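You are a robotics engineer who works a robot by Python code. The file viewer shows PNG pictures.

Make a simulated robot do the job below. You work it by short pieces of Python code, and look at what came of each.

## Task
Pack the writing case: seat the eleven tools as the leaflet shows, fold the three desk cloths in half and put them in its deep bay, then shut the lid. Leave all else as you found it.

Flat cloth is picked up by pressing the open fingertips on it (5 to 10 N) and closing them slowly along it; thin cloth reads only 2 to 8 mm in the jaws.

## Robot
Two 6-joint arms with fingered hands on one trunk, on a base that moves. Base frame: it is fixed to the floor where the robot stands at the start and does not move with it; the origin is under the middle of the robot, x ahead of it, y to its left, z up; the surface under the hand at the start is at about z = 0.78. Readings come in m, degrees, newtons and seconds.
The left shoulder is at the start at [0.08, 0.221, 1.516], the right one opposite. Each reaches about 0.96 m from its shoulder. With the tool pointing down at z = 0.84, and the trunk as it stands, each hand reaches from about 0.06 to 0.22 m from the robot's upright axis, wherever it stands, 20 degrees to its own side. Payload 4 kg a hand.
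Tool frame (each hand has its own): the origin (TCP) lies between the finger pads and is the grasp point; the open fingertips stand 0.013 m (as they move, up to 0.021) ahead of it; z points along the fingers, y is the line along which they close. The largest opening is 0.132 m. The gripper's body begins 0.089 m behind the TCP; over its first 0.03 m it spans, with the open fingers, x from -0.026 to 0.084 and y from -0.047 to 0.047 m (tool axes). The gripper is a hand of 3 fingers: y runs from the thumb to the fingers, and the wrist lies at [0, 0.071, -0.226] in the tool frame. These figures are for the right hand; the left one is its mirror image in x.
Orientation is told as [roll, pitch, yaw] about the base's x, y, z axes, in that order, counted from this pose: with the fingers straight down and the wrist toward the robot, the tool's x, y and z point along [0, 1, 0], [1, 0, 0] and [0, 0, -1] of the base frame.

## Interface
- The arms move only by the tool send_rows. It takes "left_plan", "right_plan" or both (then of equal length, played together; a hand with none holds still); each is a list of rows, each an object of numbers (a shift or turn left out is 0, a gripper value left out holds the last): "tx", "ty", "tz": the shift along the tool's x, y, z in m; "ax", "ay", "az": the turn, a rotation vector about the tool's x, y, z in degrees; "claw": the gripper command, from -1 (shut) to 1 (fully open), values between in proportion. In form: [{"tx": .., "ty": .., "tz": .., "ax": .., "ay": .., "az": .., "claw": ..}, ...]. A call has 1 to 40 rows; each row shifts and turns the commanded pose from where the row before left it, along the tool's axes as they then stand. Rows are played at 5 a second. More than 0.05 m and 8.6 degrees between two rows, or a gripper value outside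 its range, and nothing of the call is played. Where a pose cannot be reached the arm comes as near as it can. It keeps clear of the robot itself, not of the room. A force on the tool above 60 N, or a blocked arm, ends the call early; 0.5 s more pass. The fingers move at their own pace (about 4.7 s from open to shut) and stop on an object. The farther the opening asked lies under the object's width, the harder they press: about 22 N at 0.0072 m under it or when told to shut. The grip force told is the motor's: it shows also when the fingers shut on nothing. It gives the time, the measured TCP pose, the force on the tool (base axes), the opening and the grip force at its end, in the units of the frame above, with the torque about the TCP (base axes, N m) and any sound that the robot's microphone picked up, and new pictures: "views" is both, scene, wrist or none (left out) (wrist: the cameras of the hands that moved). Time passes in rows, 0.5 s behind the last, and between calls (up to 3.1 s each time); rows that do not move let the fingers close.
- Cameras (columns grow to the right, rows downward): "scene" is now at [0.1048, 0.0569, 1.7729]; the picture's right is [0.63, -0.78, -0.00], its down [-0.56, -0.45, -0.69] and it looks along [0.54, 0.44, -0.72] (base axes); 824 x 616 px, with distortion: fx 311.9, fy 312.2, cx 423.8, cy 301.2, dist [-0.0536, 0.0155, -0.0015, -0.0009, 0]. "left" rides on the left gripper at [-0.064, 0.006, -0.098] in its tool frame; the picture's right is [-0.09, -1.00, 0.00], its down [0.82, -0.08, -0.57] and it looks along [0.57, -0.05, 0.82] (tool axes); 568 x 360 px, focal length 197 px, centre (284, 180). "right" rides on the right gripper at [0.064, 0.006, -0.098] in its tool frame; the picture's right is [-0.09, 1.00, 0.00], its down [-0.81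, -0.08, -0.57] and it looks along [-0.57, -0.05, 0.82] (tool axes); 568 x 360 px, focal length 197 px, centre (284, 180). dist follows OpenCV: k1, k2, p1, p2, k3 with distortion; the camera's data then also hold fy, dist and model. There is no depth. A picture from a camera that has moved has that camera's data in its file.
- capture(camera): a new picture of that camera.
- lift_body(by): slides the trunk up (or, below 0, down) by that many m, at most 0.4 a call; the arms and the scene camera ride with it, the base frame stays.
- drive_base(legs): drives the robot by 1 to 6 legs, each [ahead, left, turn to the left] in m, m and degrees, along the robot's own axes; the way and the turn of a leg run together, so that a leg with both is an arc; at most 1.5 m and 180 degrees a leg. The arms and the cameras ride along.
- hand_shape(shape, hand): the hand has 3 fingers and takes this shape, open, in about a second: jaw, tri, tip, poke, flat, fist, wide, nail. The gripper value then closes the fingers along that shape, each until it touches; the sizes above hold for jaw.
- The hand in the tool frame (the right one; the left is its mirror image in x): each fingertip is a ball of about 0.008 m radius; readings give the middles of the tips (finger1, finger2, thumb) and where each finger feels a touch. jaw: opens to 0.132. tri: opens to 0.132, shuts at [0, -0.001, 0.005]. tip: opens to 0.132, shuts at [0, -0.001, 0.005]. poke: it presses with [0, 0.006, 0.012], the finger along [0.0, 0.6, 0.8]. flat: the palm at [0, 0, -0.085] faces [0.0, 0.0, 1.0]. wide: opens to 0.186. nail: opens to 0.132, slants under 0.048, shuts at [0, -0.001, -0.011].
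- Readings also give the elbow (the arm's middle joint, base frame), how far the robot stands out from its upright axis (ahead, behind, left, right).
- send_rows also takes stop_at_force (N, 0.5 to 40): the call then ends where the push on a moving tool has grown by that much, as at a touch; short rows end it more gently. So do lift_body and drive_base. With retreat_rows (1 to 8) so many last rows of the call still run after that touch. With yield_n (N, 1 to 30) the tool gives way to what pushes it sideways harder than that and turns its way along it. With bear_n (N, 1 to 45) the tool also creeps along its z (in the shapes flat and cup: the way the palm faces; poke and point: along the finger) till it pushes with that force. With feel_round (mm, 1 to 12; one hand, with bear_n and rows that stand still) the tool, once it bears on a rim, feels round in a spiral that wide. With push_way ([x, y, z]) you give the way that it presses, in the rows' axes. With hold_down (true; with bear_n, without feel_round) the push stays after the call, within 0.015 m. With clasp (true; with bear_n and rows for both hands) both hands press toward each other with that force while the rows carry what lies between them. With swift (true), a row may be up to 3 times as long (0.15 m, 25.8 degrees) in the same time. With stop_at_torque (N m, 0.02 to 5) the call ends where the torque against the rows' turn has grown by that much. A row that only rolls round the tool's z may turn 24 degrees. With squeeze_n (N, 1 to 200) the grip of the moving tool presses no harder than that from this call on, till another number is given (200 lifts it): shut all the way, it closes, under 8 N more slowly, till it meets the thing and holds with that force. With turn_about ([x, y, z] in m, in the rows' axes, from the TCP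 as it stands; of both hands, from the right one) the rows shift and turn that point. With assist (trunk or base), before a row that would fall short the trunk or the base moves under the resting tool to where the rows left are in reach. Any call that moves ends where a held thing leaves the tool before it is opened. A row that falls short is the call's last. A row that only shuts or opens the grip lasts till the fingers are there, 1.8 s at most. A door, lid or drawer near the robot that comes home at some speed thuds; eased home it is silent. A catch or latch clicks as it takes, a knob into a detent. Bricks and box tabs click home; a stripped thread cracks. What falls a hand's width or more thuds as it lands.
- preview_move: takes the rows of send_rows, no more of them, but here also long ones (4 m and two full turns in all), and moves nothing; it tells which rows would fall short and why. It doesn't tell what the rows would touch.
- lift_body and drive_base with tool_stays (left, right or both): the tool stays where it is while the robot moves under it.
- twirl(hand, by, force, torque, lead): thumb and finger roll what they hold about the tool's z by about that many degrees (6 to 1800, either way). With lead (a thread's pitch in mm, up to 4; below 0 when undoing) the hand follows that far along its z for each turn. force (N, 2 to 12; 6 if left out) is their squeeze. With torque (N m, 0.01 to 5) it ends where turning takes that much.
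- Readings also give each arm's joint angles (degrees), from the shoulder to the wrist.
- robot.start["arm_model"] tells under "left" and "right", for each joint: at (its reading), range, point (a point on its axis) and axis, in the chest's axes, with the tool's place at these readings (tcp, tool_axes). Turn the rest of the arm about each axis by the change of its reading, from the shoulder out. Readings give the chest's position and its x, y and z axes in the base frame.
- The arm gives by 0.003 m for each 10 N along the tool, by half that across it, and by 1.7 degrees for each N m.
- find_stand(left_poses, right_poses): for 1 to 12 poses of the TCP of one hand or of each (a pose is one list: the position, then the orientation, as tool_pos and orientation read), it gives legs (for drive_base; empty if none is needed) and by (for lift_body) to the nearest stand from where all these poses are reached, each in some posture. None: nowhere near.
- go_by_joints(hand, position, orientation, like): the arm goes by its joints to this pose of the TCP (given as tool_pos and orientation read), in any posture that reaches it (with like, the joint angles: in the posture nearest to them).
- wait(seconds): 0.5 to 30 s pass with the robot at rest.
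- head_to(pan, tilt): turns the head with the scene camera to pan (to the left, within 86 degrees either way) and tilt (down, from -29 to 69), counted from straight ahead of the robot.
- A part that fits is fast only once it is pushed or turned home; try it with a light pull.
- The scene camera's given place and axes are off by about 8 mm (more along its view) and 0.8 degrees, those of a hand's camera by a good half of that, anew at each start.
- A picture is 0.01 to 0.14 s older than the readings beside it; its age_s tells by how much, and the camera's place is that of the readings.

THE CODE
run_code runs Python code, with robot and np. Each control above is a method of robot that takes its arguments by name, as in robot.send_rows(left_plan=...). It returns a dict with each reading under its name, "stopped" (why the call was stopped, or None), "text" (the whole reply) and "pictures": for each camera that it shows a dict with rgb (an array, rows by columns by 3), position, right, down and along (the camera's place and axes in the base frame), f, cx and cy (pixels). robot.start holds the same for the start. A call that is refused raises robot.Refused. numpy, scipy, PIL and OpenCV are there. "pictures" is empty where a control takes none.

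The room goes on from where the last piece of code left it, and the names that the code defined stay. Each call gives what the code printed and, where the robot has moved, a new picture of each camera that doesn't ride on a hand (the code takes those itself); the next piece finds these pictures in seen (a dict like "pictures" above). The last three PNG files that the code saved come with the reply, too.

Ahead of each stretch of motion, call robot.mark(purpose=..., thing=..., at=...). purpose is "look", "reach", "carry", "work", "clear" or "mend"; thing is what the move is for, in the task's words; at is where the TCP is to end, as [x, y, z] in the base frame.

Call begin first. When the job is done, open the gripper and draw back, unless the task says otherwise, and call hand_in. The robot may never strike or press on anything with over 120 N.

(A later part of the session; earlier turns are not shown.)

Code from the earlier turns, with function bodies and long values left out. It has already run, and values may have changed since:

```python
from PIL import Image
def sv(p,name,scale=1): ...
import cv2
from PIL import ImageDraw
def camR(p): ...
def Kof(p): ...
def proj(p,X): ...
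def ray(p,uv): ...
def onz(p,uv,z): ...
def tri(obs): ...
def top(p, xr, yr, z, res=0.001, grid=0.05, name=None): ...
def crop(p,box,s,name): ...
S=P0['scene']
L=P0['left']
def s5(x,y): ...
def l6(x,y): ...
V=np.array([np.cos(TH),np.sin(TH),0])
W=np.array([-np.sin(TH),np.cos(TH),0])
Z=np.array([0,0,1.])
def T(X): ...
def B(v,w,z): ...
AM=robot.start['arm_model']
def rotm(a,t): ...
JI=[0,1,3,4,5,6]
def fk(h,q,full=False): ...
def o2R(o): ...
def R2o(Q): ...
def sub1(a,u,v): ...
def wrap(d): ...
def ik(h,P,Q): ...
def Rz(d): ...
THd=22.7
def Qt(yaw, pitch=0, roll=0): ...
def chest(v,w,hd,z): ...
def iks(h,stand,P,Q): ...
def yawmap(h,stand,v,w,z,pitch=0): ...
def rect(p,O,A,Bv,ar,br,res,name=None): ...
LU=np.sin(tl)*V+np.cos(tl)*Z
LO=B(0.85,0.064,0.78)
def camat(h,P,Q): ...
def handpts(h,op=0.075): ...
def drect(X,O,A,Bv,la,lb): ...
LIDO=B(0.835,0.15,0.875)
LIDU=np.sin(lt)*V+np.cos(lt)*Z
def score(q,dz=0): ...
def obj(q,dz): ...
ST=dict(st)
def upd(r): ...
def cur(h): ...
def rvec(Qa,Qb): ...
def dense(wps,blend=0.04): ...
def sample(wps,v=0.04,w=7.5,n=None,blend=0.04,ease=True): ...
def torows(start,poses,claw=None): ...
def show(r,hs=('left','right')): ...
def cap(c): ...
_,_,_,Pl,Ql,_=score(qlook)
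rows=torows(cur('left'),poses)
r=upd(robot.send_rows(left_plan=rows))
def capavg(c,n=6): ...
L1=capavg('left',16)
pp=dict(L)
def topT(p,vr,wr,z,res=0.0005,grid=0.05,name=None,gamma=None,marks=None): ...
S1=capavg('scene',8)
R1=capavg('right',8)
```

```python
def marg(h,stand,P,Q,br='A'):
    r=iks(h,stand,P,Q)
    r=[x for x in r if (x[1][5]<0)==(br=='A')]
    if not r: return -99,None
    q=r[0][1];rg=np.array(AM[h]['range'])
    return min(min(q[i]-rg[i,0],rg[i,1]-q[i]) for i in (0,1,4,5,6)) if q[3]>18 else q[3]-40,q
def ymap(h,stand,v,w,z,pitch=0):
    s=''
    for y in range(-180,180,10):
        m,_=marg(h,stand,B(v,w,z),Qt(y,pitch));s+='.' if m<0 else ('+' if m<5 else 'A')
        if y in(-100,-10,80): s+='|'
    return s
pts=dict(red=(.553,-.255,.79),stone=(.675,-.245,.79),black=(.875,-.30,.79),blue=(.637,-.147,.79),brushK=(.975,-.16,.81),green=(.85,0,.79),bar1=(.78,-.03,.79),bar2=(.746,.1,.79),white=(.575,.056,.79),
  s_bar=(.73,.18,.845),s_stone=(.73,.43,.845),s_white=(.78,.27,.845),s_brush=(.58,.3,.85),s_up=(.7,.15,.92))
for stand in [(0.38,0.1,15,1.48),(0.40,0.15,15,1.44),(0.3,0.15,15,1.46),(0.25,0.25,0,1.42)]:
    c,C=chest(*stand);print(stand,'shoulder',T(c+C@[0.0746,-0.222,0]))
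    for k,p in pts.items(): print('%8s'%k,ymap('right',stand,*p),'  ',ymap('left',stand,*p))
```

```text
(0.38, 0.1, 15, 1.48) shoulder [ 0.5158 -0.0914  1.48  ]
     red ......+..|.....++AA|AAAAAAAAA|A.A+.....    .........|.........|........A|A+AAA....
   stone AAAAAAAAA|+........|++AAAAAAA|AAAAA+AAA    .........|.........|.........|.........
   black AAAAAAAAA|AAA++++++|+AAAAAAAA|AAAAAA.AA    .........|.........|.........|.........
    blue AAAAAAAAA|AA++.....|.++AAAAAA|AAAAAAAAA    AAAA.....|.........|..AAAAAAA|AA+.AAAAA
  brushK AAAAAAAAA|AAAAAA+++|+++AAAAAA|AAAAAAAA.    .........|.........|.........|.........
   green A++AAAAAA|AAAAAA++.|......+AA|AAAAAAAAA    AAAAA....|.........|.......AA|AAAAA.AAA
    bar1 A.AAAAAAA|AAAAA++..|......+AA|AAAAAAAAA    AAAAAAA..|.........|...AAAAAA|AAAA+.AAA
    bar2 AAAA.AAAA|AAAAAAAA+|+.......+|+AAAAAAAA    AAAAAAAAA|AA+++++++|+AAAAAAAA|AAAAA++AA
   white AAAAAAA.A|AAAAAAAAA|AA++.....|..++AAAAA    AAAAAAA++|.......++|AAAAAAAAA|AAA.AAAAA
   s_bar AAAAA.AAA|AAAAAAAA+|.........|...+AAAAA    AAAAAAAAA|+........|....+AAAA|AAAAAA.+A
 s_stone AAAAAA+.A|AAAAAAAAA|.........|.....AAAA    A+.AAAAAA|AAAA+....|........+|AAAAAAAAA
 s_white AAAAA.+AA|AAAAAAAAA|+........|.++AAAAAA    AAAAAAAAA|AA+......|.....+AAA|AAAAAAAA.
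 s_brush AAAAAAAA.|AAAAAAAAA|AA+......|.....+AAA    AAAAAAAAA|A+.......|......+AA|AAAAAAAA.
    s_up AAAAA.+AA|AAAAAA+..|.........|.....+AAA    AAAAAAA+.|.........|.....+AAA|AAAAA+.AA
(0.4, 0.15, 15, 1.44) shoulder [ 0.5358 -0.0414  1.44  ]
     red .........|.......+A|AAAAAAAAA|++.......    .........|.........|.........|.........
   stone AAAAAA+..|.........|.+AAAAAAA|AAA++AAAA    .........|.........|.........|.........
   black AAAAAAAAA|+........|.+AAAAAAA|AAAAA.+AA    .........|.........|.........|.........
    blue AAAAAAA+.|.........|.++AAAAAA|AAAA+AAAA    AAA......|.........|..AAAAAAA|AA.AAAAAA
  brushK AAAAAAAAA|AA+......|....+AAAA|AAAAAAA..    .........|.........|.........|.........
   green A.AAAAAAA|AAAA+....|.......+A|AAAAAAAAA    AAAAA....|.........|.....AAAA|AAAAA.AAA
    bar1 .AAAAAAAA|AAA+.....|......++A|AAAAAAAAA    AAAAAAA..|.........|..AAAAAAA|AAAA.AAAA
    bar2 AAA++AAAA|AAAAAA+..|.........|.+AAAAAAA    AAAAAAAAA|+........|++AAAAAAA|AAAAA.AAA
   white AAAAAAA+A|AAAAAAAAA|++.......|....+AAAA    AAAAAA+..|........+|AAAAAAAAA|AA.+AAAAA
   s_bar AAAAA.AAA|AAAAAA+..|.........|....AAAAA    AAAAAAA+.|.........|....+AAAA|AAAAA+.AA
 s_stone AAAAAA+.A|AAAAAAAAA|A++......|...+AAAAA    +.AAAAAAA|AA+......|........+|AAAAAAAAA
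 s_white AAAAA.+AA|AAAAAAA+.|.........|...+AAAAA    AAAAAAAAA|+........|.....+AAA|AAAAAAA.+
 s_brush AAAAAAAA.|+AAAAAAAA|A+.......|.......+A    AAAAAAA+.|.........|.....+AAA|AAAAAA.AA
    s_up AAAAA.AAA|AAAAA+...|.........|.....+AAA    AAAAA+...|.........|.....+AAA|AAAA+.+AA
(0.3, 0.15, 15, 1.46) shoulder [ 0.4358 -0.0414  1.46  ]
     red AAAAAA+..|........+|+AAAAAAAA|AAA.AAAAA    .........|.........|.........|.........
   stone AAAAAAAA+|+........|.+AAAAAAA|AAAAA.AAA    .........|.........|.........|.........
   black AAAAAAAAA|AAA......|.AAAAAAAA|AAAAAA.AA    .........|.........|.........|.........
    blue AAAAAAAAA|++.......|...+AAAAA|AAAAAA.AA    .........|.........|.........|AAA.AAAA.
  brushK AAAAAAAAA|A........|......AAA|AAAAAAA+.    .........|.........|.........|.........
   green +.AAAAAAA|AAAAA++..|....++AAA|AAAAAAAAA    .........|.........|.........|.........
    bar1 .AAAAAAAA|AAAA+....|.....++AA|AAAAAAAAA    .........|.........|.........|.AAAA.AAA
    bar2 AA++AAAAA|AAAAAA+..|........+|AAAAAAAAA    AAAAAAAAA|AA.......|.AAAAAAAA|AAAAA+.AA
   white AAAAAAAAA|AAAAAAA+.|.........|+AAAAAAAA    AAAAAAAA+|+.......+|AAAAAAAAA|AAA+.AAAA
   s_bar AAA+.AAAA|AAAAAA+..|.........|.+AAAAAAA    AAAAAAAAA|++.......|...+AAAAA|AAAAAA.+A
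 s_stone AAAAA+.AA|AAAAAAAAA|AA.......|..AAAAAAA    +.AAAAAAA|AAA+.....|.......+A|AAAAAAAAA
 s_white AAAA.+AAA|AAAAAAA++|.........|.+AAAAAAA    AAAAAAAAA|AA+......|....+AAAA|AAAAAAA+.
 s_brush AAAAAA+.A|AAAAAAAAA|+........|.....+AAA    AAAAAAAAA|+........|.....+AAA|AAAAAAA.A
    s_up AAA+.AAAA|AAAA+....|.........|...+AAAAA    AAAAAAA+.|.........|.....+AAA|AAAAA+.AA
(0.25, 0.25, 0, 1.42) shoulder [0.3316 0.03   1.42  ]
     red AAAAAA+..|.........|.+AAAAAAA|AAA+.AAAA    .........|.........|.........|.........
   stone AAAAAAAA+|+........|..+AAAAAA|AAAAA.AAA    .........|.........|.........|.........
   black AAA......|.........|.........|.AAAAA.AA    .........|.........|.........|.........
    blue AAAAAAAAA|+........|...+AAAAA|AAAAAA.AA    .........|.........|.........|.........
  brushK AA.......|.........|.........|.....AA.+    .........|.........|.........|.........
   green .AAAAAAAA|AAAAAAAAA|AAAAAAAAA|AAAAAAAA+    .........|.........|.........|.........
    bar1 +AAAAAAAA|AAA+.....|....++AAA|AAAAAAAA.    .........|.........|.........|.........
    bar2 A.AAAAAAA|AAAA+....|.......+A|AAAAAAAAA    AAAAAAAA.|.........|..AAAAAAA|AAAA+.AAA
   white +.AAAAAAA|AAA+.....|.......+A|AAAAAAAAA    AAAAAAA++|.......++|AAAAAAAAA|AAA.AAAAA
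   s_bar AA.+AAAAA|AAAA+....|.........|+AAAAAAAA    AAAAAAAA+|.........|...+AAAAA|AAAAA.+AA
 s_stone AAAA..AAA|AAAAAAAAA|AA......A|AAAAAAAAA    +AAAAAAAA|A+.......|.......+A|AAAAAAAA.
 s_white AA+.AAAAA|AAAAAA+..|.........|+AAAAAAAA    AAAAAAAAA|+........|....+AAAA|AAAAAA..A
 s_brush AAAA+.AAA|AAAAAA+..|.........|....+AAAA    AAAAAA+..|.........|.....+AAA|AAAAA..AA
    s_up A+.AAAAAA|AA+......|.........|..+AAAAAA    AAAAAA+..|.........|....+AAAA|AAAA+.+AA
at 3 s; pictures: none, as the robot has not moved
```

```python
tasks=dict(
 bar2=[((.746,.10,.792),-78),((.73,.18,.845),-90)],
 bar1=[((.78,-.03,.792),0),((.73,.215,.845),-90)],
 white=[((.575,.056,.795),-70),((.78,.27,.85),-60)],
 blue=[((.637,-.147,.795),-110),((.78,.34,.85),-60)],
 stone=[((.675,-.245,.795),-86),((.73,.425,.85),-90)],
 green=[((.85,0,.795),-45),((.69,.275,.85),-90)],
 red=[((.553,-.255,.79),-220),((.69,.325,.845),-90)],
 red2=[((.553,-.255,.79),-40),((.69,.325,.845),-90)],
 black=[((.875,-.30,.79),-86),((.69,.36,.845),-90)],
 brK=[((.975,-.17,.81),-180),((.62,.335,.855),0)],
 brG=[((.895,-.17,.81),-180),((.56,.335,.855),0)],
 brK2=[((.975,-.17,.81),0),((.62,.335,.855),180)],
 brG2=[((.895,-.17,.81),0),((.56,.335,.855),180)])
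def stand_of(sv_,sw,sz,hd):
    o=T(Rz(THd+hd)@np.array([0.0816,-0.22,0]));return (sv_-o[0],sw-o[1],hd,sz)
def tmarg(stand,t):
    ms=[]
    for (p,y),up in zip(t,(0.05,0.06)):
        for dz in (0,up):
            ms.append(marg('right',stand,B(p[0],p[1],p[2]+dz),Qt(y))[0])
    return min(ms)
res=[]
for sv_ in np.arange(0.36,0.57,0.04):
  for sw in np.arange(-0.16,0.13,0.04):
    for sz in (1.40,1.44,1.48,1.52,1.56):
        s=stand_of(sv_,sw,sz,15);m={k:tmarg(s,t) for k,t in tasks.items()}
        a=min(m['bar2'],m['bar1'],m['white'],m['blue'],m['stone'],m['green'],max(m['red'],m['red2']),m['black'])
        b=max(min(m['brK'],m['brG']),min(m['brK2'],m['brG2']))
        res.append((sv_,sw,sz,a,b,m))
for key in (lambda r:-min(r[3],r[4]),lambda r:-r[3],lambda r:-r[4]):
    for r in sorted(res,key=key)[:6]: print(np.round(r[:5],2),{k:int(v) for k,v in r[5].items()})
    print()
```

```text
[ 0.56 -0.12  1.56  0.18  4.8 ] {'bar2': 37, 'bar1': 0, 'white': 30, 'blue': 19, 'stone': 4, 'green': 14, 'red': -32, 'red2': 9, 'black': 12, 'brK': 4, 'brG': 8, 'brK2': 2, 'brG2': -2}
[ 0.52 -0.12  1.56 -0.2   3.64] {'bar2': 43, 'bar1': 0, 'white': 32, 'blue': 25, 'stone': 5, 'green': 15, 'red': -12, 'red2': 5, 'black': 15, 'brK': 3, 'brG': 6, 'brK2': -99, 'brG2': 0}
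[ 0.56 -0.08  1.56 -0.92 14.27] {'bar2': 43, 'bar1': 0, 'white': 25, 'blue': 13, 'stone': 1, 'green': 11, 'red': -23, 'red2': 8, 'black': 12, 'brK': 14, 'brG': 20, 'brK2': -23, 'brG2': -1}
[ 0.52 -0.08  1.56 -1.21 12.41] {'bar2': 43, 'bar1': -1, 'white': 28, 'blue': 18, 'stone': 3, 'green': 11, 'red': -8, 'red2': 5, 'black': 15, 'brK': 12, 'brG': 16, 'brK2': -99, 'brG2': 0}
[ 0.56 -0.04  1.56 -1.41 14.07] {'bar2': 41, 'bar1': -1, 'white': 21, 'blue': 9, 'stone': 0, 'green': 8, 'red': -18, 'red2': 8, 'black': 12, 'brK': 14, 'brG': 19, 'brK2': -99, 'brG2': 0}
[ 0.56 -0.16  1.52 -4.8  -5.58] {'bar2': 29, 'bar1': -4, 'white': 33, 'blue': 21, 'stone': 1, 'green': 12, 'red': -49, 'red2': 5, 'black': 8, 'brK': -5, 'brG': -4, 'brK2': -6, 'brG2': -10}

[ 0.56 -0.12  1.56  0.18  4.8 ] {'bar2': 37, 'bar1': 0, 'white': 30, 'blue': 19, 'stone': 4, 'green': 14, 'red': -32, 'red2': 9, 'black': 12, 'brK': 4, 'brG': 8, 'brK2': 2, 'brG2': -2}
[ 0.52 -0.12  1.56 -0.2   3.64] {'bar2': 43, 'bar1': 0, 'white': 32, 'blue': 25, 'stone': 5, 'green': 15, 'red': -12, 'red2': 5, 'black': 15, 'brK': 3, 'brG': 6, 'brK2': -99, 'brG2': 0}
[ 0.56 -0.08  1.56 -0.92 14.27] {'bar2': 43, 'bar1': 0, 'white': 25, 'blue': 13, 'stone': 1, 'green': 11, 'red': -23, 'red2': 8, 'black': 12, 'brK': 14, 'brG': 20, 'brK2': -23, 'brG2': -1}
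[ 0.52 -0.08  1.56 -1.21 12.41] {'bar2': 43, 'bar1': -1, 'white': 28, 'blue': 18, 'stone': 3, 'green': 11, 'red': -8, 'red2': 5, 'black': 15, 'brK': 12, 'brG': 16, 'brK2': -99, 'brG2': 0}
[ 0.56 -0.04  1.56 -1.41 14.07] {'bar2': 41, 'bar1': -1, 'white': 21, 'blue': 9, 'stone': 0, 'green': 8, 'red': -18, 'red2': 8, 'black': 12, 'brK': 14, 'brG': 19, 'brK2': -99, 'brG2': 0}
[ 0.56 -0.16  1.52 -4.8  -5.58] {'bar2': 29, 'bar1': -4, 'white': 33, 'blue': 21, 'stone': 1, 'green': 12, 'red': -49, 'red2': 5, 'black': 8, 'brK': -5, 'brG': -4, 'brK2': -6, 'brG2': -10}

[ 0.56 -0.08  1.56 -0.92 14.27] {'bar2': 43, 'bar1': 0, 'white': 25, 'blue': 13, 'stone': 1, 'green': 11, 'red': -23, 'red2': 8, 'black': 12, 'brK': 14, 'brG': 20, 'brK2': -23, 'brG2': -1}
[ 0.56 -0.04  1.56 -1.41 14.07] {'bar2': 41, 'bar1': -1, 'white': 21, 'blue': 9, 'stone': 0, 'green': 8, 'red': -18, 'red2': 8, 'black': 12, 'brK': 14, 'brG': 19, 'brK2': -99, 'brG2': 0}
[ 0.52 -0.08  1.56 -1.21 12.41] {'bar2': 43, 'bar1': -1, 'white': 28, 'blue': 18, 'stone': 3, 'green': 11, 'red': -8, 'red2': 5, 'black': 15, 'brK': 12, 'brG': 16, 'brK2': -99, 'brG2': 0}
[  0.56   0.     1.56 -99.    12.28] {'bar2': 35, 'bar1': -1, 'white': 20, 'blue': 6, 'stone': 0, 'green': 5, 'red': -14, 'red2': 8, 'black': -99, 'brK': 12, 'brG': 18, 'brK2': -99, 'brG2': 1}
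[ 5.20e-01 -4.00e-02  1.56e+00 -9.90e+01  1.12e+01] {'bar2': 38, 'bar1': -1, 'white': 26, 'blue': 13, 'stone': 1, 'green': 9, 'red': -5, 'red2': 5, 'black': -99, 'brK': 11, 'brG': 15, 'brK2': -99, 'brG2': 1}
[ 4.800e-01 -8.000e-02  1.560e+00 -9.900e+01  1.119e+01] {'bar2': 41, 'bar1': 0, 'white': 33, 'blue': 22, 'stone': 5, 'green': 13, 'red': 9, 'red2': 2, 'black': -99, 'brK': 11, 'brG': 14, 'brK2': -99, 'brG2': -23}
at 3 s; pictures: none, as the robot has not moved
```

```python
res=[]
ZS=(1.42,1.45,1.48,1.51,1.54,1.575)
for sv_ in np.arange(0.38,0.55,0.04):
  for sw in np.arange(-0.14,0.07,0.04):
    M={k:[tmarg(stand_of(sv_,sw,sz,15),t) for sz in ZS] for k,t in tasks.items()}
    m={k:(int(max(v)),ZS[int(np.argmax(v))]) for k,v in M.items()}
    a=min(m[k][0] for k in ('bar2','bar1','white','blue','stone','green','black','brK','brG'));a=min(a,max(m['red'][0],m['red2'][0]))
    res.append((sv_,sw,a,m,M))
for r in sorted(res,key=lambda r:-r[2])[:5]:
    print(np.round(r[:3],2))
    for k,v in r[4].items(): print('   ',k,np.round(v).astype(int))
```

```text
[ 0.42 -0.1   5.  ]
    bar2 [23 27 31 34 38 43]
    bar1 [-23 -18 -13  -7  -2   6]
    white [18 22 26 30 34 39]
    blue [ 12  16  20  24  27 -99]
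    stone [-11  -6  -2   2   7 -99]
    green [ -4   0   4   9  15 -99]
    red [11 12 14 16 18 21]
    red2 [-24 -19 -14  -9  -4   2]
    black [  2   7  12 -99 -99 -99]
    brK [ -7  -3   0   4   5 -99]
    brG [-5 -1  2  5  7  8]
    brK2 [-99 -99 -99 -99 -99 -99]
    brG2 [-18 -12  -6 -99 -99 -99]
[ 0.42 -0.06  4.  ]
    bar2 [19 23 27 30 34 39]
    bar1 [-24 -19 -13  -8  -2   5]
    white [15 18 22 26 30 35]
    blue [  6  10  14  18  22 -99]
    stone [-13  -9  -5   0   5  10]
    green [ -7  -3   2   7  12 -99]
    red [20 21 23 26 28 29]
    red2 [-23 -19 -14  -9  -4   2]
    black [  2   7 -99 -99 -99 -99]
    brK [-11  -7  -3   1   5 -99]
    brG [-8 -4 -1  3  7 12]
    brK2 [-99 -99 -99 -99 -99 -99]
    brG2 [-16 -11  -5 -99 -99 -99]
[ 0.46 -0.1   3.  ]
    bar2 [24 28 32 36 40 45]
    bar1 [-24 -19 -14  -9  -3   3]
    white [18 22 26 30 34 38]
    blue [ 10  14  17  21  25 -25]
    stone [-13  -9  -4   0   4 -99]
    green [-6 -2  3  7 12 18]
    red [21 21 21 21 21 20]
    red2 [-21 -17 -12  -7  -2   4]
    black [ -1   3   8  13 -99 -99]
    brK [-6 -2  2  5  6  8]
    brG [-3  1  4  7  8 10]
    brK2 [-12 -27 -99 -99 -99 -99]
    brG2 [-21 -16 -11  -5   1 -99]
[ 0.42 -0.02  2.  ]
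    bar2 [15 19 22 26 30 35]
    bar1 [-24 -19 -14  -8  -3   5]
    white [11 14 18 22 25 30]
    blue [ 1  5  9 13 17 22]
    stone [-15 -11  -6  -1   3   9]
    green [-10  -5  -1   5  10 -99]
    red [24 24 24 24 24 24]
    red2 [-23 -18 -13  -8  -3   3]
    black [  4 -99 -99 -99 -99 -99]
    brK [-14 -10  -6  -2   2 -99]
    brG [-11  -7  -3   1   5  10]
    brK2 [-99 -99 -99 -99 -99 -99]
    brG2 [-14  -9  -3 -99 -99 -99]
[ 0.46 -0.06  2.  ]
    bar2 [20 24 28 32 36 40]
    bar1 [-25 -20 -15 -10  -4   3]
    white [15 19 22 26 30 35]
    blue [ 3  7 11 15 19 23]
    stone [-16 -11  -7  -2   2   8]
    green [-9 -5  0  4  9 16]
    red [16 16 16 16 16 16]
    red2 [-21 -17 -12  -7  -2   4]
    black [ -2   3   8  13 -99 -99]
    brK [-9 -5 -2  2  7 12]
    brG [-5 -2  2  6 10 15]
    brK2 [-11 -99 -99 -99 -99 -99]
    brG2 [-20 -15 -10  -4 -99 -99]
at 3 s; pictures: none, as the robot has not moved
```

```python
def tofut(stand,P,Q):
    x,y,hd=ST['robot x, y, heading'];Rc=Rz(hd);Rf=Rz(THd+stand[2]);M=Rc@Rf.T
    return M@(P-B(stand[0],stand[1],0))+np.array([x,y,ST['chest position'][2]-stand[3]]),M@Q
def simprev(h,stand,wps,other):
    o='left' if h=='right' else 'right'
    ps=[tofut(stand,B(*p),Qt(*y) if isinstance(y,tuple) else Qt(y)) for p,y in wps]
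    po=tofut(stand,B(*other[0]),Qt(other[1]))
    a=torows(cur(h),ps);b=torows(cur(o),[po]*len(ps))
    try: return robot.preview_move(**{h+'_plan':a,o+'_plan':b})['text']
    except robot.Refused as e: return str(e)
for hd in (0,10,20):
    s=stand_of(0.46,-0.10,1.516,hd);print(np.round(s,3))
    print(simprev('right',s,[((.746,.1,.9),-78),((.73,.18,.845),-90),((.73,.425,.92),-90),((.73,.425,.85),-90),((.6,.335,.92),-30),((.62,.335,.855),0),((.56,.335,.855),0)],((.55,.75,1.0),90)))
    print(simprev('right',s,[((.675,-.245,.85),-86),((.675,-.245,.795),-86),((.875,-.3,.79),-86),((.975,-.17,.81),-180),((.553,-.255,.79),-220)],((.55,.75,1.0),90)))
    for y in (0,-180,90,-90): print(y,[round(marg('left',s,B(*p),Qt(y))[0]) for p in [(.78,-.03,.792),(.78,-.03,.85),(.73,.2,.845),(.73,.2,.9)]])
```

```text
[0.378 0.12  0.    1.516]
left hand would fall short: row 1, 2, 3, 4, 5, 6, 7 (row 1: joint 5 at its end (1 is at the shoulder); short by 0.418 m and 46.0 degrees; no clear posture reaches the last pose from here; it does with the base 0.0 m ahead and 0.6 to the left; with assist the robot looks for a place from which the rows are in reach)
right hand would fall short: row 1 (row 1: joint 5 at its end (1 is at the shoulder); short by 0.25 m and 77.0 degrees; another posture of the arm reaches the last pose; with assist the robot looks for a place from which the rows are in reach)
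left fingertips at the last pose, as now bent (base frame): [[0.178, 0.704, 0.993], [0.154, 0.704, 0.993], [0.167, 0.555, 0.994]]
right fingertips at the last pose, as now bent (base frame): [[0.251, 0.226, 0.85], [0.251, 0.202, 0.85], [0.102, 0.213, 0.851]]
left hand would fall short: row 1, 2, 3, 4, 5 (row 1: joint 5 at its end (1 is at the shoulder); short by 0.418 m and 46.0 degrees; no clear posture reaches the last pose from here; it does with the base 0.0 m ahead and 0.6 to the left; with assist the robot looks for a place from which the rows are in reach)
right hand would fall short: row 1, 2, 3, 4, 5 (row 1: joint 5 at its end (1 is at the shoulder); short by 0.56 m and 86.0 degrees; another posture of the arm reaches the last pose; with assist the robot looks for a place from which the rows are in reach)
left fingertips at the last pose, as now bent (base frame): [[0.178, 0.704, 0.993], [0.154, 0.704, 0.993], [0.167, 0.555, 0.994]]
right fingertips at the last pose, as now bent (base frame): [[0.108, -0.338, 0.784], [0.124, -0.32, 0.784], [0.231, -0.424, 0.785]]
0 [-99, 12, -6, -15]
-180 [51, 51, 39, 34]
90 [59, 50, 39, 32]
-90 [-99, 11, 6, -2]
[ 0.341  0.103 10.     1.516]
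left hand would fall short: row 1, 2, 3, 4, 5, 6, 7 (row 1: joint 5 at its end (1 is at the shoulder); short by 0.299 m and 38.0 degrees; no clear posture reaches the last pose from here; it does with the base 0.0 m ahead and 0.45 to the left; with assist the robot looks for a place from which the rows are in reach)
right hand would fall short: row 1 (row 1: joint 5 at its end (1 is at the shoulder); short by 0.26 m and 87.0 degrees; another posture of the arm reaches the last pose; with assist the robot looks for a place from which the rows are in reach)
left fingertips at the last pose, as now bent (base frame): [[0.337, 0.673, 0.993], [0.313, 0.677, 0.993], [0.3, 0.528, 0.995]]
right fingertips at the last pose, as now bent (base frame): [[0.326, 0.19, 0.851], [0.322, 0.166, 0.851], [0.177, 0.203, 0.851]]
left hand would fall short: row 1, 2, 3, 4, 5 (row 1: joint 5 at its end (1 is at the shoulder); short by 0.3 m and 38.0 degrees; no clear posture reaches the last pose from here; it does with the base 0.0 m ahead and 0.45 to the left; with assist the robot looks for a place from which the rows are in reach)
right hand would fall short: row 1, 2, 3, 4, 5 (row 1: joint 5 at its end (1 is at the shoulder); short by 0.604 m and 95.0 degrees; another posture of the arm reaches the last pose; with assist the robot looks for a place from which the rows are in reach)
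left fingertips at the last pose, as now bent (base frame): [[0.337, 0.673, 0.993], [0.313, 0.677, 0.993], [0.3, 0.528, 0.995]]
right fingertips at the last pose, as now bent (base frame): [[0.088, -0.341, 0.784], [0.106, -0.326, 0.784], [0.193, -0.447, 0.785]]
0 [-99, -99, -5, -15]
-180 [49, 49, 27, 23]
90 [60, 56, 36, 29]
-90 [-99, -99, 11, 3]
[ 0.308  0.079 20.     1.516]
left hand would fall short: row 1, 2, 3, 4, 5, 6, 7 (row 1: joint 5 at its end (1 is at the shoulder); short by 0.182 m and 29.0 degrees; no clear posture reaches the last pose from here; it does with the base 0.0 m ahead and 0.45 to the left; with assist the robot looks for a place from which the rows are in reach)
right hand would fall short: row 1 (row 1: joint 5 at its end (1 is at the shoulder); short by 0.291 m and 97.0 degrees; another posture of the arm reaches the last pose; with assist the robot looks for a place from which the rows are in reach)
left fingertips at the last pose, as now bent (base frame): [[0.488, 0.615, 0.994], [0.466, 0.623, 0.994], [0.427, 0.479, 0.995]]
right fingertips at the last pose, as now bent (base frame): [[0.394, 0.14, 0.851], [0.386, 0.118, 0.851], [0.249, 0.179, 0.851]]
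left hand would fall short: row 1, 2, 3, 4, 5 (row 1: joint 5 at its end (1 is at the shoulder); short by 0.181 m and 29.0 degrees; no clear posture reaches the last pose from here; it does with the base 0.0 m ahead and 0.45 to the left; with assist the robot looks for a place from which the rows are in reach)
right hand would fall short: row 1, 2, 3, 4, 5 (row 1: joint 5 at its end (1 is at the shoulder); short by 0.646 m and 106.0 degrees; another posture of the arm reaches the last pose; with assist the robot looks for a place from which the rows are in reach)
left fingertips at the last pose, as now bent (base frame): [[0.488, 0.615, 0.994], [0.466, 0.623, 0.994], [0.427, 0.479, 0.995]]
right fingertips at the last pose, as now bent (base frame): [[0.067, -0.341, 0.784], [0.088, -0.329, 0.784], [0.152, -0.464, 0.785]]
0 [-99, -99, -1, -11]
-180 [-99, 46, 17, 14]
90 [-99, 57, 34, 27]
-90 [-99, -99, 17, 9]
at 3 s; pictures: scene
```

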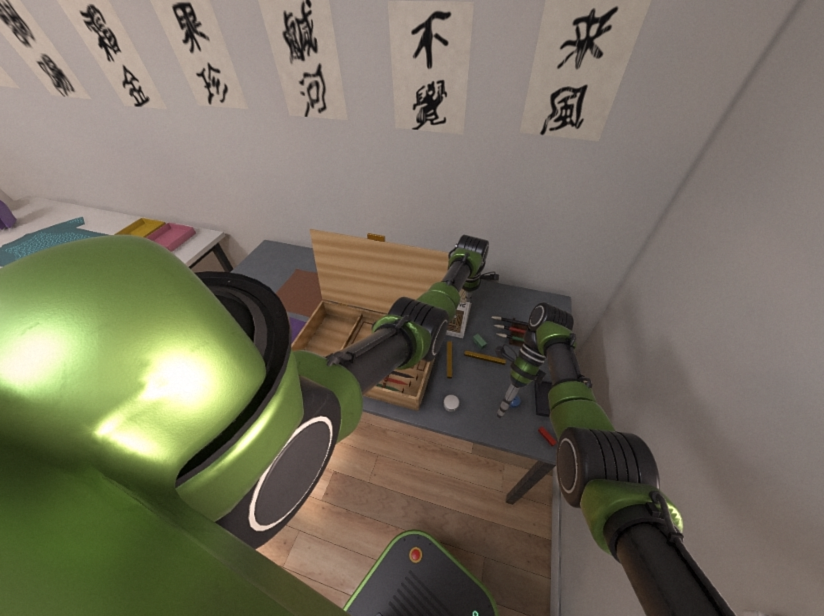

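```python
def chestnow(): return np.array(ST['chest position']),np.array(ST['chest axes']).T
def iknow(h,P,Q,br='A'):
    c,C=chestnow();r=[x for x in ik(h,C.T@(P-c),C.T@Q) if (x[1][5]<0)==(br=='A')]
    if not r: return -99,None
    q=r[0][1];rg=np.array(AM[h]['range'])
    return min(min(q[i]-rg[i,0],rg[i,1]-q[i]) for i in (0,1,4,5,6)),q
def fknow(h,q):
    c,C=chestnow();P,Q,pts,_=fk(h,q,True);return C@P+c,C@Q,pts@C.T+c
def jwps(h,a,b,n=10):
    qa=iknow(h,*a)[1];qb=iknow(h,*b)[1]
    return [fknow(h,qa+(qb-qa)*t)[:2] for t in np.arange(1,n)/n]+[b]
def clear_lid(h,P,Q,op=0.075):
    hp=handpts(h,op);X=P+hp[:,:3]@Q.T;r=hp[:,3]
    return min((drect(X,LIDO,W,LIDU,.49,.32)-r).min(),(drect(X,LO,W,LU,.48,.33)-r).min()),(X[:,2]-r).min(),(X@W-r).min()
def report(h,poses,step=1,op=0.075):
    for i,(P,Q) in enumerate(poses):
        if i%step and i!=len(poses)-1: continue
        m,q=iknow(h,P,Q);print(i,T(P).round(3),R2o(Rz(-THd)@Q).round(0),'m%.0f'%m,None if q is None else q[JI].round(0),np.round(clear_lid(h,P,Q,op),3))
np.set_printoptions(suppress=True,linewidth=200)
STAND=(0.345,0.10,10,1.516)
gl=tofut(STAND,B(0.64,0.27,1.01),Qt(-125));gr=tofut(STAND,B(0.66,-0.10,1.0),Qt(-125))
wl=[cur('left')]+jwps('left',cur('left'),gl);wr=[cur('right')]+jwps('right',cur('right'),gr)
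pl=sample(wl);pr=sample(wr);n=max(len(pl),len(pr));pl=sample(wl,n=n);pr=sample(wr,n=n)
report('left',pl,2);report('right',pr,2)
rl=torows(cur('left'),pl);rr=torows(cur('right'),pr)
print(robot.preview_move(left_plan=rl,right_plan=rr)['text'])
```

```text
0 [0.914 0.062 1.031] [ -2. -48.   4.] m37 [ 13.  49.  37.  -0. -78.  13.] [ 0.06   0.963 -0.027]
2 [0.889 0.013 1.017] [  4. -48. -13.] m35 [  9.  44.  44.  -3. -80.   4.] [ 0.094  0.948 -0.065]
4 [ 0.851 -0.037  1.001] [ 11. -47. -32.] m33 [  5.  38.  52.  -7. -82.  -6.] [ 0.138  0.934 -0.097]
6 [ 0.804 -0.08   0.987] [ 17. -44. -50.] m31 [  0.  32.  60. -10. -84. -16.] [ 0.174  0.923 -0.141]
8 [ 0.75  -0.114  0.975] [ 21. -39. -66.] m29 [ -4.  26.  68. -14. -86. -26.] [ 0.212  0.915 -0.185]
10 [ 0.69  -0.137  0.964] [ 23. -34. -81.] m27 [ -9.  21.  76. -17. -88. -37.] [ 0.25   0.91  -0.214]
12 [ 0.627 -0.149  0.957] [ 23. -28. -95.] m25 [-13.  15.  84. -21. -90. -48.] [ 0.288  0.909 -0.228]
14 [ 0.562 -0.148  0.954] [  21.  -22. -108.] m23 [-18.   8.  92. -25. -92. -59.] [ 0.326  0.913 -0.227]
16 [ 0.499 -0.134  0.956] [  18.  -16. -120.] m20 [-23.   2. 101. -28. -95. -70.] [ 0.366  0.923 -0.212]
18 [ 0.44  -0.107  0.965] [  14.  -10. -132.] m18 [-28.  -5. 110. -32. -97. -82.] [ 0.398  0.939 -0.18 ]
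20 [ 0.388 -0.069  0.982] [   8.   -5. -144.] m15 [ -33.  -12.  120.  -36. -100.  -94.] [ 0.426  0.962 -0.134]
22 [ 0.348 -0.026  1.004] [   2.   -1. -155.] m13 [ -38.  -18.  128.  -40. -102. -105.] [ 0.45   0.989 -0.109]
23 [ 0.338 -0.015  1.01 ] [   0.    0. -157.] m13 [ -39.  -20.  130.  -41. -102. -107.] [ 0.457  0.996 -0.102]
0 [ 0.561 -0.127  0.979] [ -0.  -0. -25.] m1 [ -30.   49.   31.   21. -114.   35.] [ 0.336  0.964 -0.215]
2 [ 0.553 -0.178  0.952] [ -1.  -3. -36.] m3 [ -25.   43.   39.   23. -112.   41.] [ 0.367  0.935 -0.27 ]
4 [ 0.534 -0.232  0.928] [ -1.  -5. -48.] m5 [ -20.   35.   49.   24. -110.   48.] [ 0.415  0.907 -0.325]
6 [ 0.503 -0.279  0.909] [ -1.  -7. -60.] m8 [ -14.   28.   58.   26. -107.   55.] [ 0.459  0.886 -0.374]
8 [ 0.465 -0.318  0.896] [ -1.  -8. -72.] m10 [  -9.   20.   68.   27. -105.   62.] [ 0.506  0.872 -0.414]
10 [ 0.421 -0.348  0.89 ] [ -0.  -9. -84.] m12 [  -4.   13.   78.   29. -103.   69.] [ 0.551  0.865 -0.444]
12 [ 0.374 -0.369  0.89 ] [  0.  -9. -96.] m14 [   2.    5.   87.   30. -101.   75.] [ 0.588  0.865 -0.465]
14 [ 0.325 -0.38   0.897] [   1.   -8. -108.] m16 [  7.  -2.  97.  32. -99.  82.] [ 0.624  0.872 -0.476]
16 [ 0.277 -0.382  0.91 ] [   1.   -7. -120.] m18 [ 12. -10. 106.  34. -97.  89.] [ 0.659  0.888 -0.477]
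18 [ 0.232 -0.375  0.931] [   1.   -5. -132.] m20 [ 18. -17. 116.  35. -95.  96.] [ 0.69   0.911 -0.468]
20 [ 0.193 -0.36   0.96 ] [   1.   -3. -144.] m22 [ 23. -25. 126.  37. -93. 103.] [ 0.719  0.942 -0.452]
22 [ 0.164 -0.342  0.992] [   0.   -1. -155.] m24 [ 28. -32. 135.  38. -91. 109.] [ 0.743  0.977 -0.431]
23 [ 0.157 -0.338  1.   ] [   0.    0. -157.] m24 [ 29. -33. 137.  38. -91. 110.] [ 0.749  0.986 -0.425]
right hand would fall short: row 21, 22, 23, 24 (row 21: the arm would meet the robot's body; short by 0.015 m and 4.0 degrees; no clear posture reaches the last pose from here; it does with the base 0.071 m ahead and 0.071 to the left; it does with the tool turned by [-15.0, 0.0, 0.0] degrees about the base axes; with assist the robot looks for a place from which the rows are in reach)
left fingertips at the last pose, as now bent (base frame): [[0.257, 0.073, 1.004], [0.274, 0.056, 1.005], [0.37, 0.17, 1.005]]
right fingertips at the last pose, as now bent (base frame): [[0.229, -0.314, 0.994], [0.212, -0.297, 0.994], [0.326, -0.199, 0.996]]
at 3 s; pictures: scene
```

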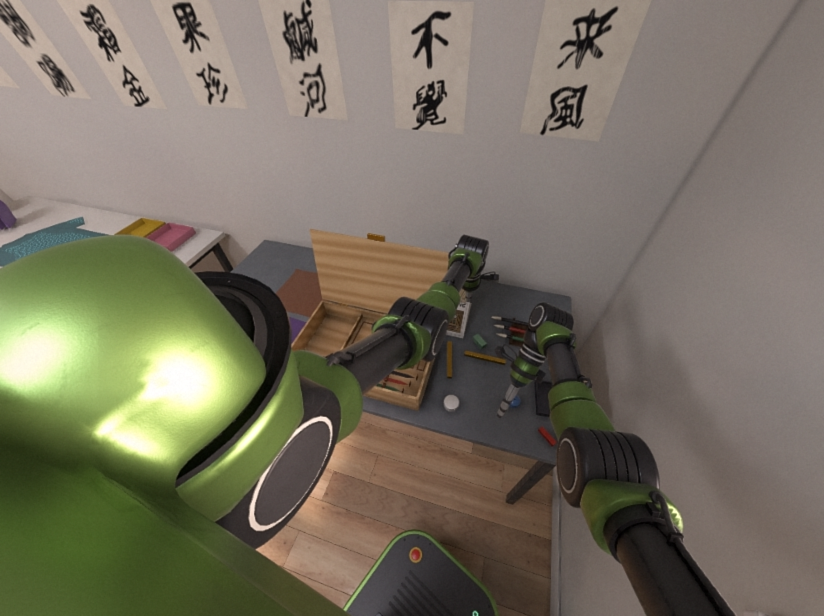

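```python
def ywps(a,b,n=None):
    """a,b: (v,w,z,yaw[,pitch[,roll]]) table frame, yaw unwrapped"""
    a=np.r_[a,np.zeros(6-len(a))];b=np.r_[b,np.zeros(6-len(b))];n=n or max(1,int(np.ceil(abs(b[3]-a[3])/30)))
    return [pose(a+(b-a)*t) for t in np.arange(1,n+1)/n]
def pose(x):
    x=np.r_[x,np.zeros(6-len(x))];return B(*x[:3]),Qt(x[3],x[4],x[5])
def chain(xs):
    o=[]
    for a,b in zip(xs[:-1],xs[1:]): o+=ywps(a,b)
    return o
def simprev2(stand,xs,gl):
    g=tofut(stand,*pose(xs[0]))
    pr=sample([cur('right'),g],v=0.1,w=20,ease=False)+[tofut(stand,*p) for p in chain(xs)]
    pl=jwps('left',cur('left'),gl,6);pl+=[gl]*(len(pr)-len(pl))
    t=robot.preview_move(left_plan=torows(cur('left'),pl),right_plan=torows(cur('right'),pr))['text']
    return len(pr),[l for l in t.split('\n') if 'fingertips' not in l]
for STAND in [(0.345,0.10,10,1.516),(0.32,0.10,10,1.516),(0.36,0.12,0,1.516)]:
    gl=tofut(STAND,B(0.64,0.33,1.01),Qt(-125));print(STAND)
    for xs in ([(.76,-.05,.98,-110),(.675,-.245,.85,-86),(.675,-.245,.795,-86),(.637,-.147,.795,-110),(.637,-.147,.9,-110),(.575,.056,.795,-70)],
           [(.76,-.05,.98,-110),(.553,-.255,.86,-220),(.553,-.255,.79,-220)],
           [(.76,-.05,.98,-110),(.553,-.255,.86,-40),(.553,-.255,.79,-40)],
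           [(.76,-.05,.98,-110),(.975,-.17,.81,-180),(.9,-.17,.9,-170),(.65,.2,.93,-60),(.56,.335,.855,0),(.73,.425,.85,-90)]):
        print('  ',simprev2(STAND,xs,gl if len(xs)!=6 or xs[1][0]<.9 else tofut(STAND,B(0.6,0.65,1.01),Qt(-100))))
```

```text
(0.345, 0.1, 10, 1.516)
   (12, ['left hand would fall short: row 3, 4, 5 (row 3: the arm would meet the other arm; short by 0.067 m and 16.0 degrees; another posture of the arm reaches the last pose; with assist the robot looks for a place from which the rows are in reach)', 'right hand would fall short: row 1, 2, 3, 4, 5, 6, 7, 8, 9, 10, 11, 12 (row 1: joint 5 at its end (1 is at the shoulder); short by 0.062 m and 19.0 degrees; another posture of the arm reaches the last pose; with assist the robot looks for a place from which the rows are in reach)'])
   (11, ['left hand would fall short: row 3, 4, 5 (row 3: the arm would meet the other arm; short by 0.067 m and 16.0 degrees; another posture of the arm reaches the last pose; with assist the robot looks for a place from which the rows are in reach)', 'right hand would fall short: row 1, 2, 3, 4, 5, 6, 7, 8, 9, 10, 11 (row 1: joint 5 at its end (1 is at the shoulder); short by 0.062 m and 19.0 degrees; another posture of the arm reaches the last pose; with assist the robot looks for a place from which the rows are in reach)'])
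   (10, ['left hand would fall short: row 3, 4, 5 (row 3: the arm would meet the other arm; short by 0.067 m and 16.0 degrees; another posture of the arm reaches the last pose; with assist the robot looks for a place from which the rows are in reach)', 'right hand would fall short: row 1, 2, 3, 4, 5, 6, 7, 8, 9, 10 (row 1: joint 5 at its end (1 is at the shoulder); short by 0.062 m and 19.0 degrees; another posture of the arm reaches the last pose; with assist the robot looks for a place from which the rows are in reach)'])
   (19, ['right hand would fall short: row 1, 2, 3, 4, 5, 6, 7 (row 1: joint 5 at its end (1 is at the shoulder); short by 0.062 m and 19.0 degrees; another posture of the arm reaches the last pose; with assist the robot looks for a place from which the rows are in reach)'])
(0.32, 0.1, 10, 1.516)
   (12, ['left hand would fall short: row 3, 4 (row 3: the arm would meet the other arm; short by 0.041 m and 11.0 degrees; another posture of the arm reaches the last pose; with assist the robot looks for a place from which the rows are in reach)', 'right hand would fall short: row 1, 2, 3, 4, 5, 6, 7, 8, 9, 10, 11, 12 (row 1: joint 5 at its end (1 is at the shoulder); short by 0.06 m and 19.0 degrees; another posture of the arm reaches the last pose; with assist the robot looks for a place from which the rows are in reach)'])
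   (11, ['left hand would fall short: row 3, 4 (row 3: the arm would meet the other arm; short by 0.041 m and 11.0 degrees; another posture of the arm reaches the last pose; with assist the robot looks for a place from which the rows are in reach)', 'right hand would fall short: row 1, 2, 3, 4, 5, 6, 7, 8, 9, 10, 11 (row 1: joint 5 at its end (1 is at the shoulder); short by 0.06 m and 19.0 degrees; another posture of the arm reaches the last pose; with assist the robot looks for a place from which the rows are in reach)'])
   (10, ['left hand would fall short: row 3, 4 (row 3: the arm would meet the other arm; short by 0.041 m and 11.0 degrees; another posture of the arm reaches the last pose; with assist the robot looks for a place from which the rows are in reach)', 'right hand would fall short: row 1, 2, 3, 4, 5, 6, 7, 8, 9, 10 (row 1: joint 5 at its end (1 is at the shoulder); short by 0.06 m and 19.0 degrees; another posture of the arm reaches the last pose; with assist the robot looks for a place from which the rows are in reach)'])
   (19, ['right hand would fall short: row 1, 2, 3, 4, 5, 6, 7 (row 1: joint 5 at its end (1 is at the shoulder); short by 0.061 m and 19.0 degrees; another posture of the arm reaches the last pose; with assist the robot looks for a place from which the rows are in reach)'])
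(0.36, 0.12, 0, 1.516)
   (12, ['left hand would fall short: row 3, 4 (row 3: the arm would meet the other arm; short by 0.08 m and 18.0 degrees; another posture of the arm reaches the last pose; with assist the robot looks for a place from which the rows are in reach)', 'right hand would fall short: row 1, 2, 3, 4, 5, 6, 7, 8, 9, 10, 11, 12 (row 1: joint 5 at its end (1 is at the shoulder); short by 0.053 m and 18.0 degrees; another posture of the arm reaches the last pose; with assist the robot looks for a place from which the rows are in reach)'])
   (11, ['left hand would fall short: row 3, 4 (row 3: the arm would meet the other arm; short by 0.08 m and 18.0 degrees; another posture of the arm reaches the last pose; with assist the robot looks for a place from which the rows are in reach)', 'right hand would fall short: row 1, 2, 3, 4, 5, 6, 7, 8, 9, 10, 11 (row 1: joint 5 at its end (1 is at the shoulder); short by 0.053 m and 18.0 degrees; the last pose is in reach with the trunk moved by 0.05 m; with assist the robot looks for a place from which the rows are in reach)'])
   (10, ['left hand would fall short: row 3, 4 (row 3: the arm would meet the other arm; short by 0.08 m and 18.0 degrees; another posture of the arm reaches the last pose; with assist the robot looks for a place from which the rows are in reach)', 'right hand would fall short: row 1, 2, 3, 4, 5, 6, 7, 8, 9, 10 (row 1: joint 5 at its end (1 is at the shoulder); short by 0.053 m and 18.0 degrees; another posture of the arm reaches the last pose; with assist the robot looks for a place from which the rows are in reach)'])
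   (19, ['right hand would fall short: row 1, 2, 3, 4, 5, 6, 7 (row 1: joint 5 at its end (1 is at the shoulder); short by 0.053 m and 17.0 degrees; another posture of the arm reaches the last pose; with assist the robot looks for a place from which the rows are in reach)'])
at 3 s; pictures: scene
```

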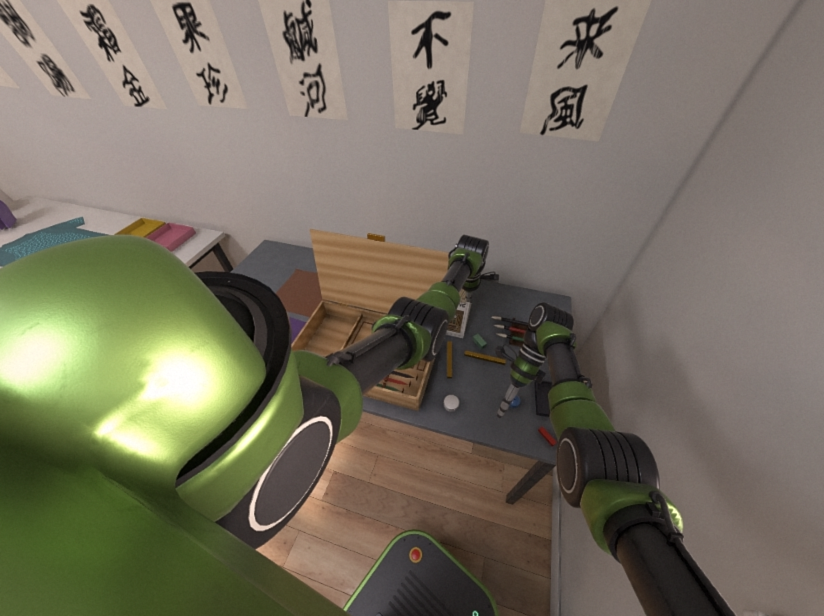

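```python
from scipy.optimize import least_squares
def hwps(h,a,b,n=10,via=None):
    qa=iknow(h,*a)[1];qb=iknow(h,*b)[1];out=[]
    for t in np.arange(1,n)/n:
        q=qa+(qb-qa)*t
        Pt=a[0]+(b[0]-a[0])*t if via is None else (1-t)**2*a[0]+2*t*(1-t)*via+t*t*b[0]
        def f(x):
            qq=q.copy();qq[[0,1,3]]=x;return fknow(h,qq)[0]-Pt
        q[[0,1,3]]=least_squares(f,q[[0,1,3]]).x;out.append(fknow(h,q)[:2])
    return out+[b]
def simprev2(stand,xs,gl):
    g=tofut(stand,*pose(xs[0]))
    pr=hwps('right',cur('right'),g,6)+[tofut(stand,*p) for p in chain(xs)]
    pl=hwps('left',cur('left'),gl,6);pl+=[gl]*(len(pr)-len(pl))
    t=robot.preview_move(left_plan=torows(cur('left'),pl),right_plan=torows(cur('right'),pr))['text']
    return len(pr),[l for l in t.split('\n') if 'fingertips' not in l]
for STAND in [(0.345,0.10,10,1.516),(0.32,0.10,10,1.516),(0.36,0.12,0,1.516)]:
    gl=tofut(STAND,B(0.6,0.62,1.0),Qt(-100));print(STAND)
    for xs in ([(.76,-.05,.98,-120),(.675,-.245,.85,-100),(.675,-.245,.795,-86),(.637,-.147,.795,-110),(.637,-.147,.9,-110),(.575,.056,.795,-70)],
           [(.76,-.05,.98,-120),(.553,-.255,.86,-220),(.553,-.255,.79,-220)],
           [(.76,-.05,.98,-120),(.553,-.255,.86,-40),(.553,-.255,.79,-40)],
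           [(.76,-.05,.98,-120),(.975,-.17,.81,-180),(.9,-.17,.9,-170),(.65,.2,.93,-60),(.56,.335,.855,0),(.73,.425,.85,-90)]):
        print('  ',simprev2(STAND,xs,gl))
```

```text
(0.345, 0.1, 10, 1.516)
   (12, ['right hand would fall short: row 1, 2, 3, 4, 5, 6, 7, 8, 9, 10, 11, 12 (row 1: joint 5 at its end (1 is at the shoulder); short by 0.056 m and 20.0 degrees; another posture of the arm reaches the last pose; with assist the robot looks for a place from which the rows are in reach)'])
   (11, ['right hand would fall short: row 1, 2, 3, 4, 5, 6, 7, 8, 9, 10, 11 (row 1: joint 5 at its end (1 is at the shoulder); short by 0.056 m and 20.0 degrees; another posture of the arm reaches the last pose; with assist the robot looks for a place from which the rows are in reach)'])
   (10, ['right hand would fall short: row 1, 2, 3, 4, 5, 6, 7, 8, 9, 10 (row 1: joint 5 at its end (1 is at the shoulder); short by 0.056 m and 20.0 degrees; another posture of the arm reaches the last pose; with assist the robot looks for a place from which the rows are in reach)'])
   (18, ['right hand would fall short: row 1, 2, 3, 4, 5, 6, 7, 8 (row 1: joint 5 at its end (1 is at the shoulder); short by 0.056 m and 20.0 degrees; another posture of the arm reaches the last pose; with assist the robot looks for a place from which the rows are in reach)'])
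(0.32, 0.1, 10, 1.516)
   (12, ['right hand would fall short: row 1, 2, 3, 4, 5, 6, 7, 8, 9, 10, 11, 12 (row 1: joint 5 at its end (1 is at the shoulder); short by 0.048 m and 17.0 degrees; another posture of the arm reaches the last pose; with assist the robot looks for a place from which the rows are in reach)'])
   (11, ['right hand would fall short: row 1, 2, 3, 4, 5, 6, 7, 8, 9, 10, 11 (row 1: joint 5 at its end (1 is at the shoulder); short by 0.048 m and 17.0 degrees; another posture of the arm reaches the last pose; with assist the robot looks for a place from which the rows are in reach)'])
   (10, ['right hand would fall short: row 1, 2, 3, 4, 5, 6, 7, 8, 9, 10 (row 1: joint 5 at its end (1 is at the shoulder); short by 0.048 m and 17.0 degrees; another posture of the arm reaches the last pose; with assist the robot looks for a place from which the rows are in reach)'])
   (18, ['right hand would fall short: row 1, 2, 3, 4, 5, 6, 7 (row 1: joint 5 at its end (1 is at the shoulder); short by 0.048 m and 17.0 degrees; another posture of the arm reaches the last pose; with assist the robot looks for a place from which the rows are in reach)'])
(0.36, 0.12, 0, 1.516)
   (12, ['right hand would fall short: row 1, 2, 3, 4, 5, 6, 7, 8, 9, 10, 11, 12 (row 1: joint 5 at its end (1 is at the shoulder); short by 0.036 m and 14.0 degrees; another posture of the arm reaches the last pose; with assist the robot looks for a place from which the rows are in reach)'])
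   (11, ['right hand would fall short: row 1, 2, 3, 4, 5, 6, 7, 8, 9, 10, 11 (row 1: joint 5 at its end (1 is at the shoulder); short by 0.036 m and 14.0 degrees; the last pose is in reach with the trunk moved by 0.05 m; with assist the robot looks for a place from which the rows are in reach)'])
   (10, ['right hand would fall short: row 1, 2, 3, 4, 5, 6, 7, 8, 9, 10 (row 1: joint 5 at its end (1 is at the shoulder); short by 0.036 m and 14.0 degrees; another posture of the arm reaches the last pose; with assist the robot looks for a place from which the rows are in reach)'])
   (18, ['right hand would fall short: row 1, 2, 3, 4, 5, 6, 7 (row 1: joint 5 at its end (1 is at the shoulder); short by 0.036 m and 14.0 degrees; another posture of the arm reaches the last pose; with assist the robot looks for a place from which the rows are in reach)'])
at 3 s; pictures: scene
```

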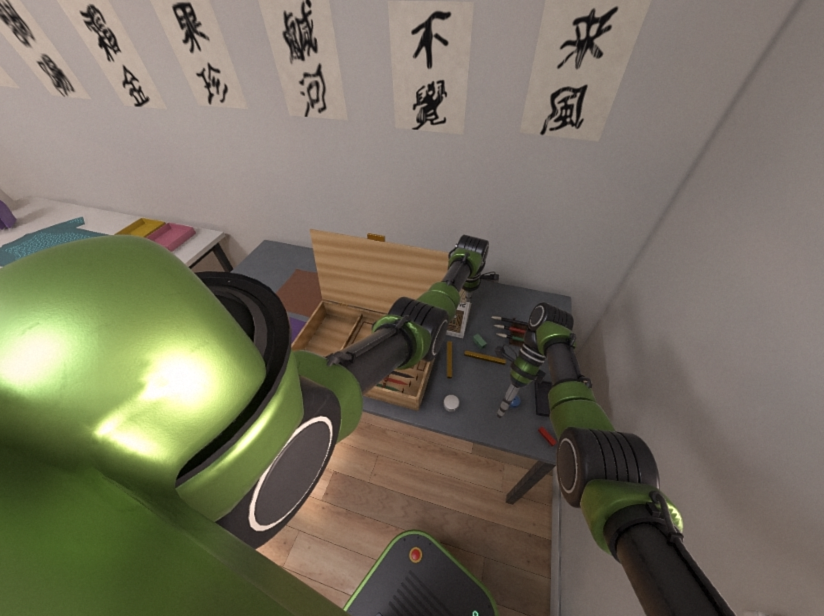

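```python
STAND=(0.345,0.10,10,1.516)
g=tofut(STAND,*pose((.76,-.05,.98,-120)))
pr=hwps('right',cur('right'),g,6);report('right',[cur('right')]+pr)
pr2=sample([cur('right')]+pr)
print(robot.preview_move(right_plan=torows(cur('right'),pr2))['text'])
pr3=sample([cur('right')]+jwps('right',cur('right'),g));report('right',pr3,3)
print(robot.preview_move(right_plan=torows(cur('right'),pr3))['text'])
```

```text
0 [ 0.562 -0.115  0.986] [ -0.   0. -23.] m1 [ -31.   52.   28.   21. -114.   33.] [ 0.329  0.971 -0.201]
1 [ 0.513 -0.154  0.985] [-15.   7. -39.] m-2 [ -28.   53.   21.   25. -117.   52.] [ 0.354  0.958 -0.23 ]
2 [ 0.464 -0.193  0.984] [ 15. -19. -61.] m11 [ -25.    7.  100.   26. -104.   63.] [ 0.475  0.946 -0.278]
3 [ 0.415 -0.232  0.983] [ 16. -15. -81.] m15 [ -20.   -1.  109.   28. -100.   78.] [ 0.52   0.949 -0.316]
4 [ 0.366 -0.271  0.982] [  13.  -10. -102.] m20 [-13.  -7. 116.  30. -95.  92.] [ 0.559  0.955 -0.355]
5 [ 0.317 -0.31   0.981] [   8.   -4. -125.] m25 [ -2. -13. 121.  32. -90. 107.] [ 0.603  0.961 -0.396]
6 [ 0.268 -0.349  0.98 ] [   0.    0. -152.] m30 [ 12. -18. 124.  35. -85. 122.] [ 0.66   0.966 -0.442]
right hand would fall short: row 2, 4, 5, 6, 7, 8, 9, 10, 11, 12, 14 (row 2: joint 5 at its end (1 is at the shoulder); short by 0.018 m and 6.0 degrees; another posture of the arm reaches the last pose; with assist the robot looks for a place from which the rows are in reach)
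right fingertips at the last pose, as now bent (base frame): [[0.342, -0.285, 0.975], [0.323, -0.269, 0.975], [0.428, -0.162, 0.976]]
0 [ 0.562 -0.127  0.979] [ -1.  -1. -26.] m2 [ -30.   49.   31.   21. -113.   36.] [ 0.334  0.964 -0.214]
3 [ 0.553 -0.2    0.945] [ -2.  -6. -45.] m6 [ -23.   39.   45.   24. -109.   49.] [ 0.379  0.923 -0.286]
6 [ 0.518 -0.268  0.921] [ -2. -10. -66.] m11 [ -17.   28.   60.   26. -104.   63.] [ 0.447  0.894 -0.353]
9 [ 0.465 -0.319  0.911] [  0. -11. -88.] m15 [ -10.   17.   76.   28. -100.   78.] [ 0.501  0.883 -0.404]
12 [ 0.4   -0.35   0.917] [   2.  -10. -109.] m20 [ -3.   6.  91.  30. -95.  92.] [ 0.551  0.89  -0.437]
15 [ 0.334 -0.36   0.938] [   2.   -6. -130.] m24 [  4.  -5. 107.  32. -91. 106.] [ 0.603  0.916 -0.45 ]
18 [ 0.277 -0.351  0.973] [   0.   -1. -149.] m29 [ 11. -16. 121.  34. -86. 120.] [ 0.651  0.958 -0.444]
19 [ 0.268 -0.349  0.98 ] [   0.    0. -152.] m30 [ 12. -18. 124.  35. -85. 122.] [ 0.66   0.966 -0.442]
every row is in reach
right fingertips at the last pose, as now bent (base frame): [[0.342, -0.285, 0.975], [0.323, -0.27, 0.975], [0.428, -0.163, 0.976]]
at 3 s; pictures: scene
```

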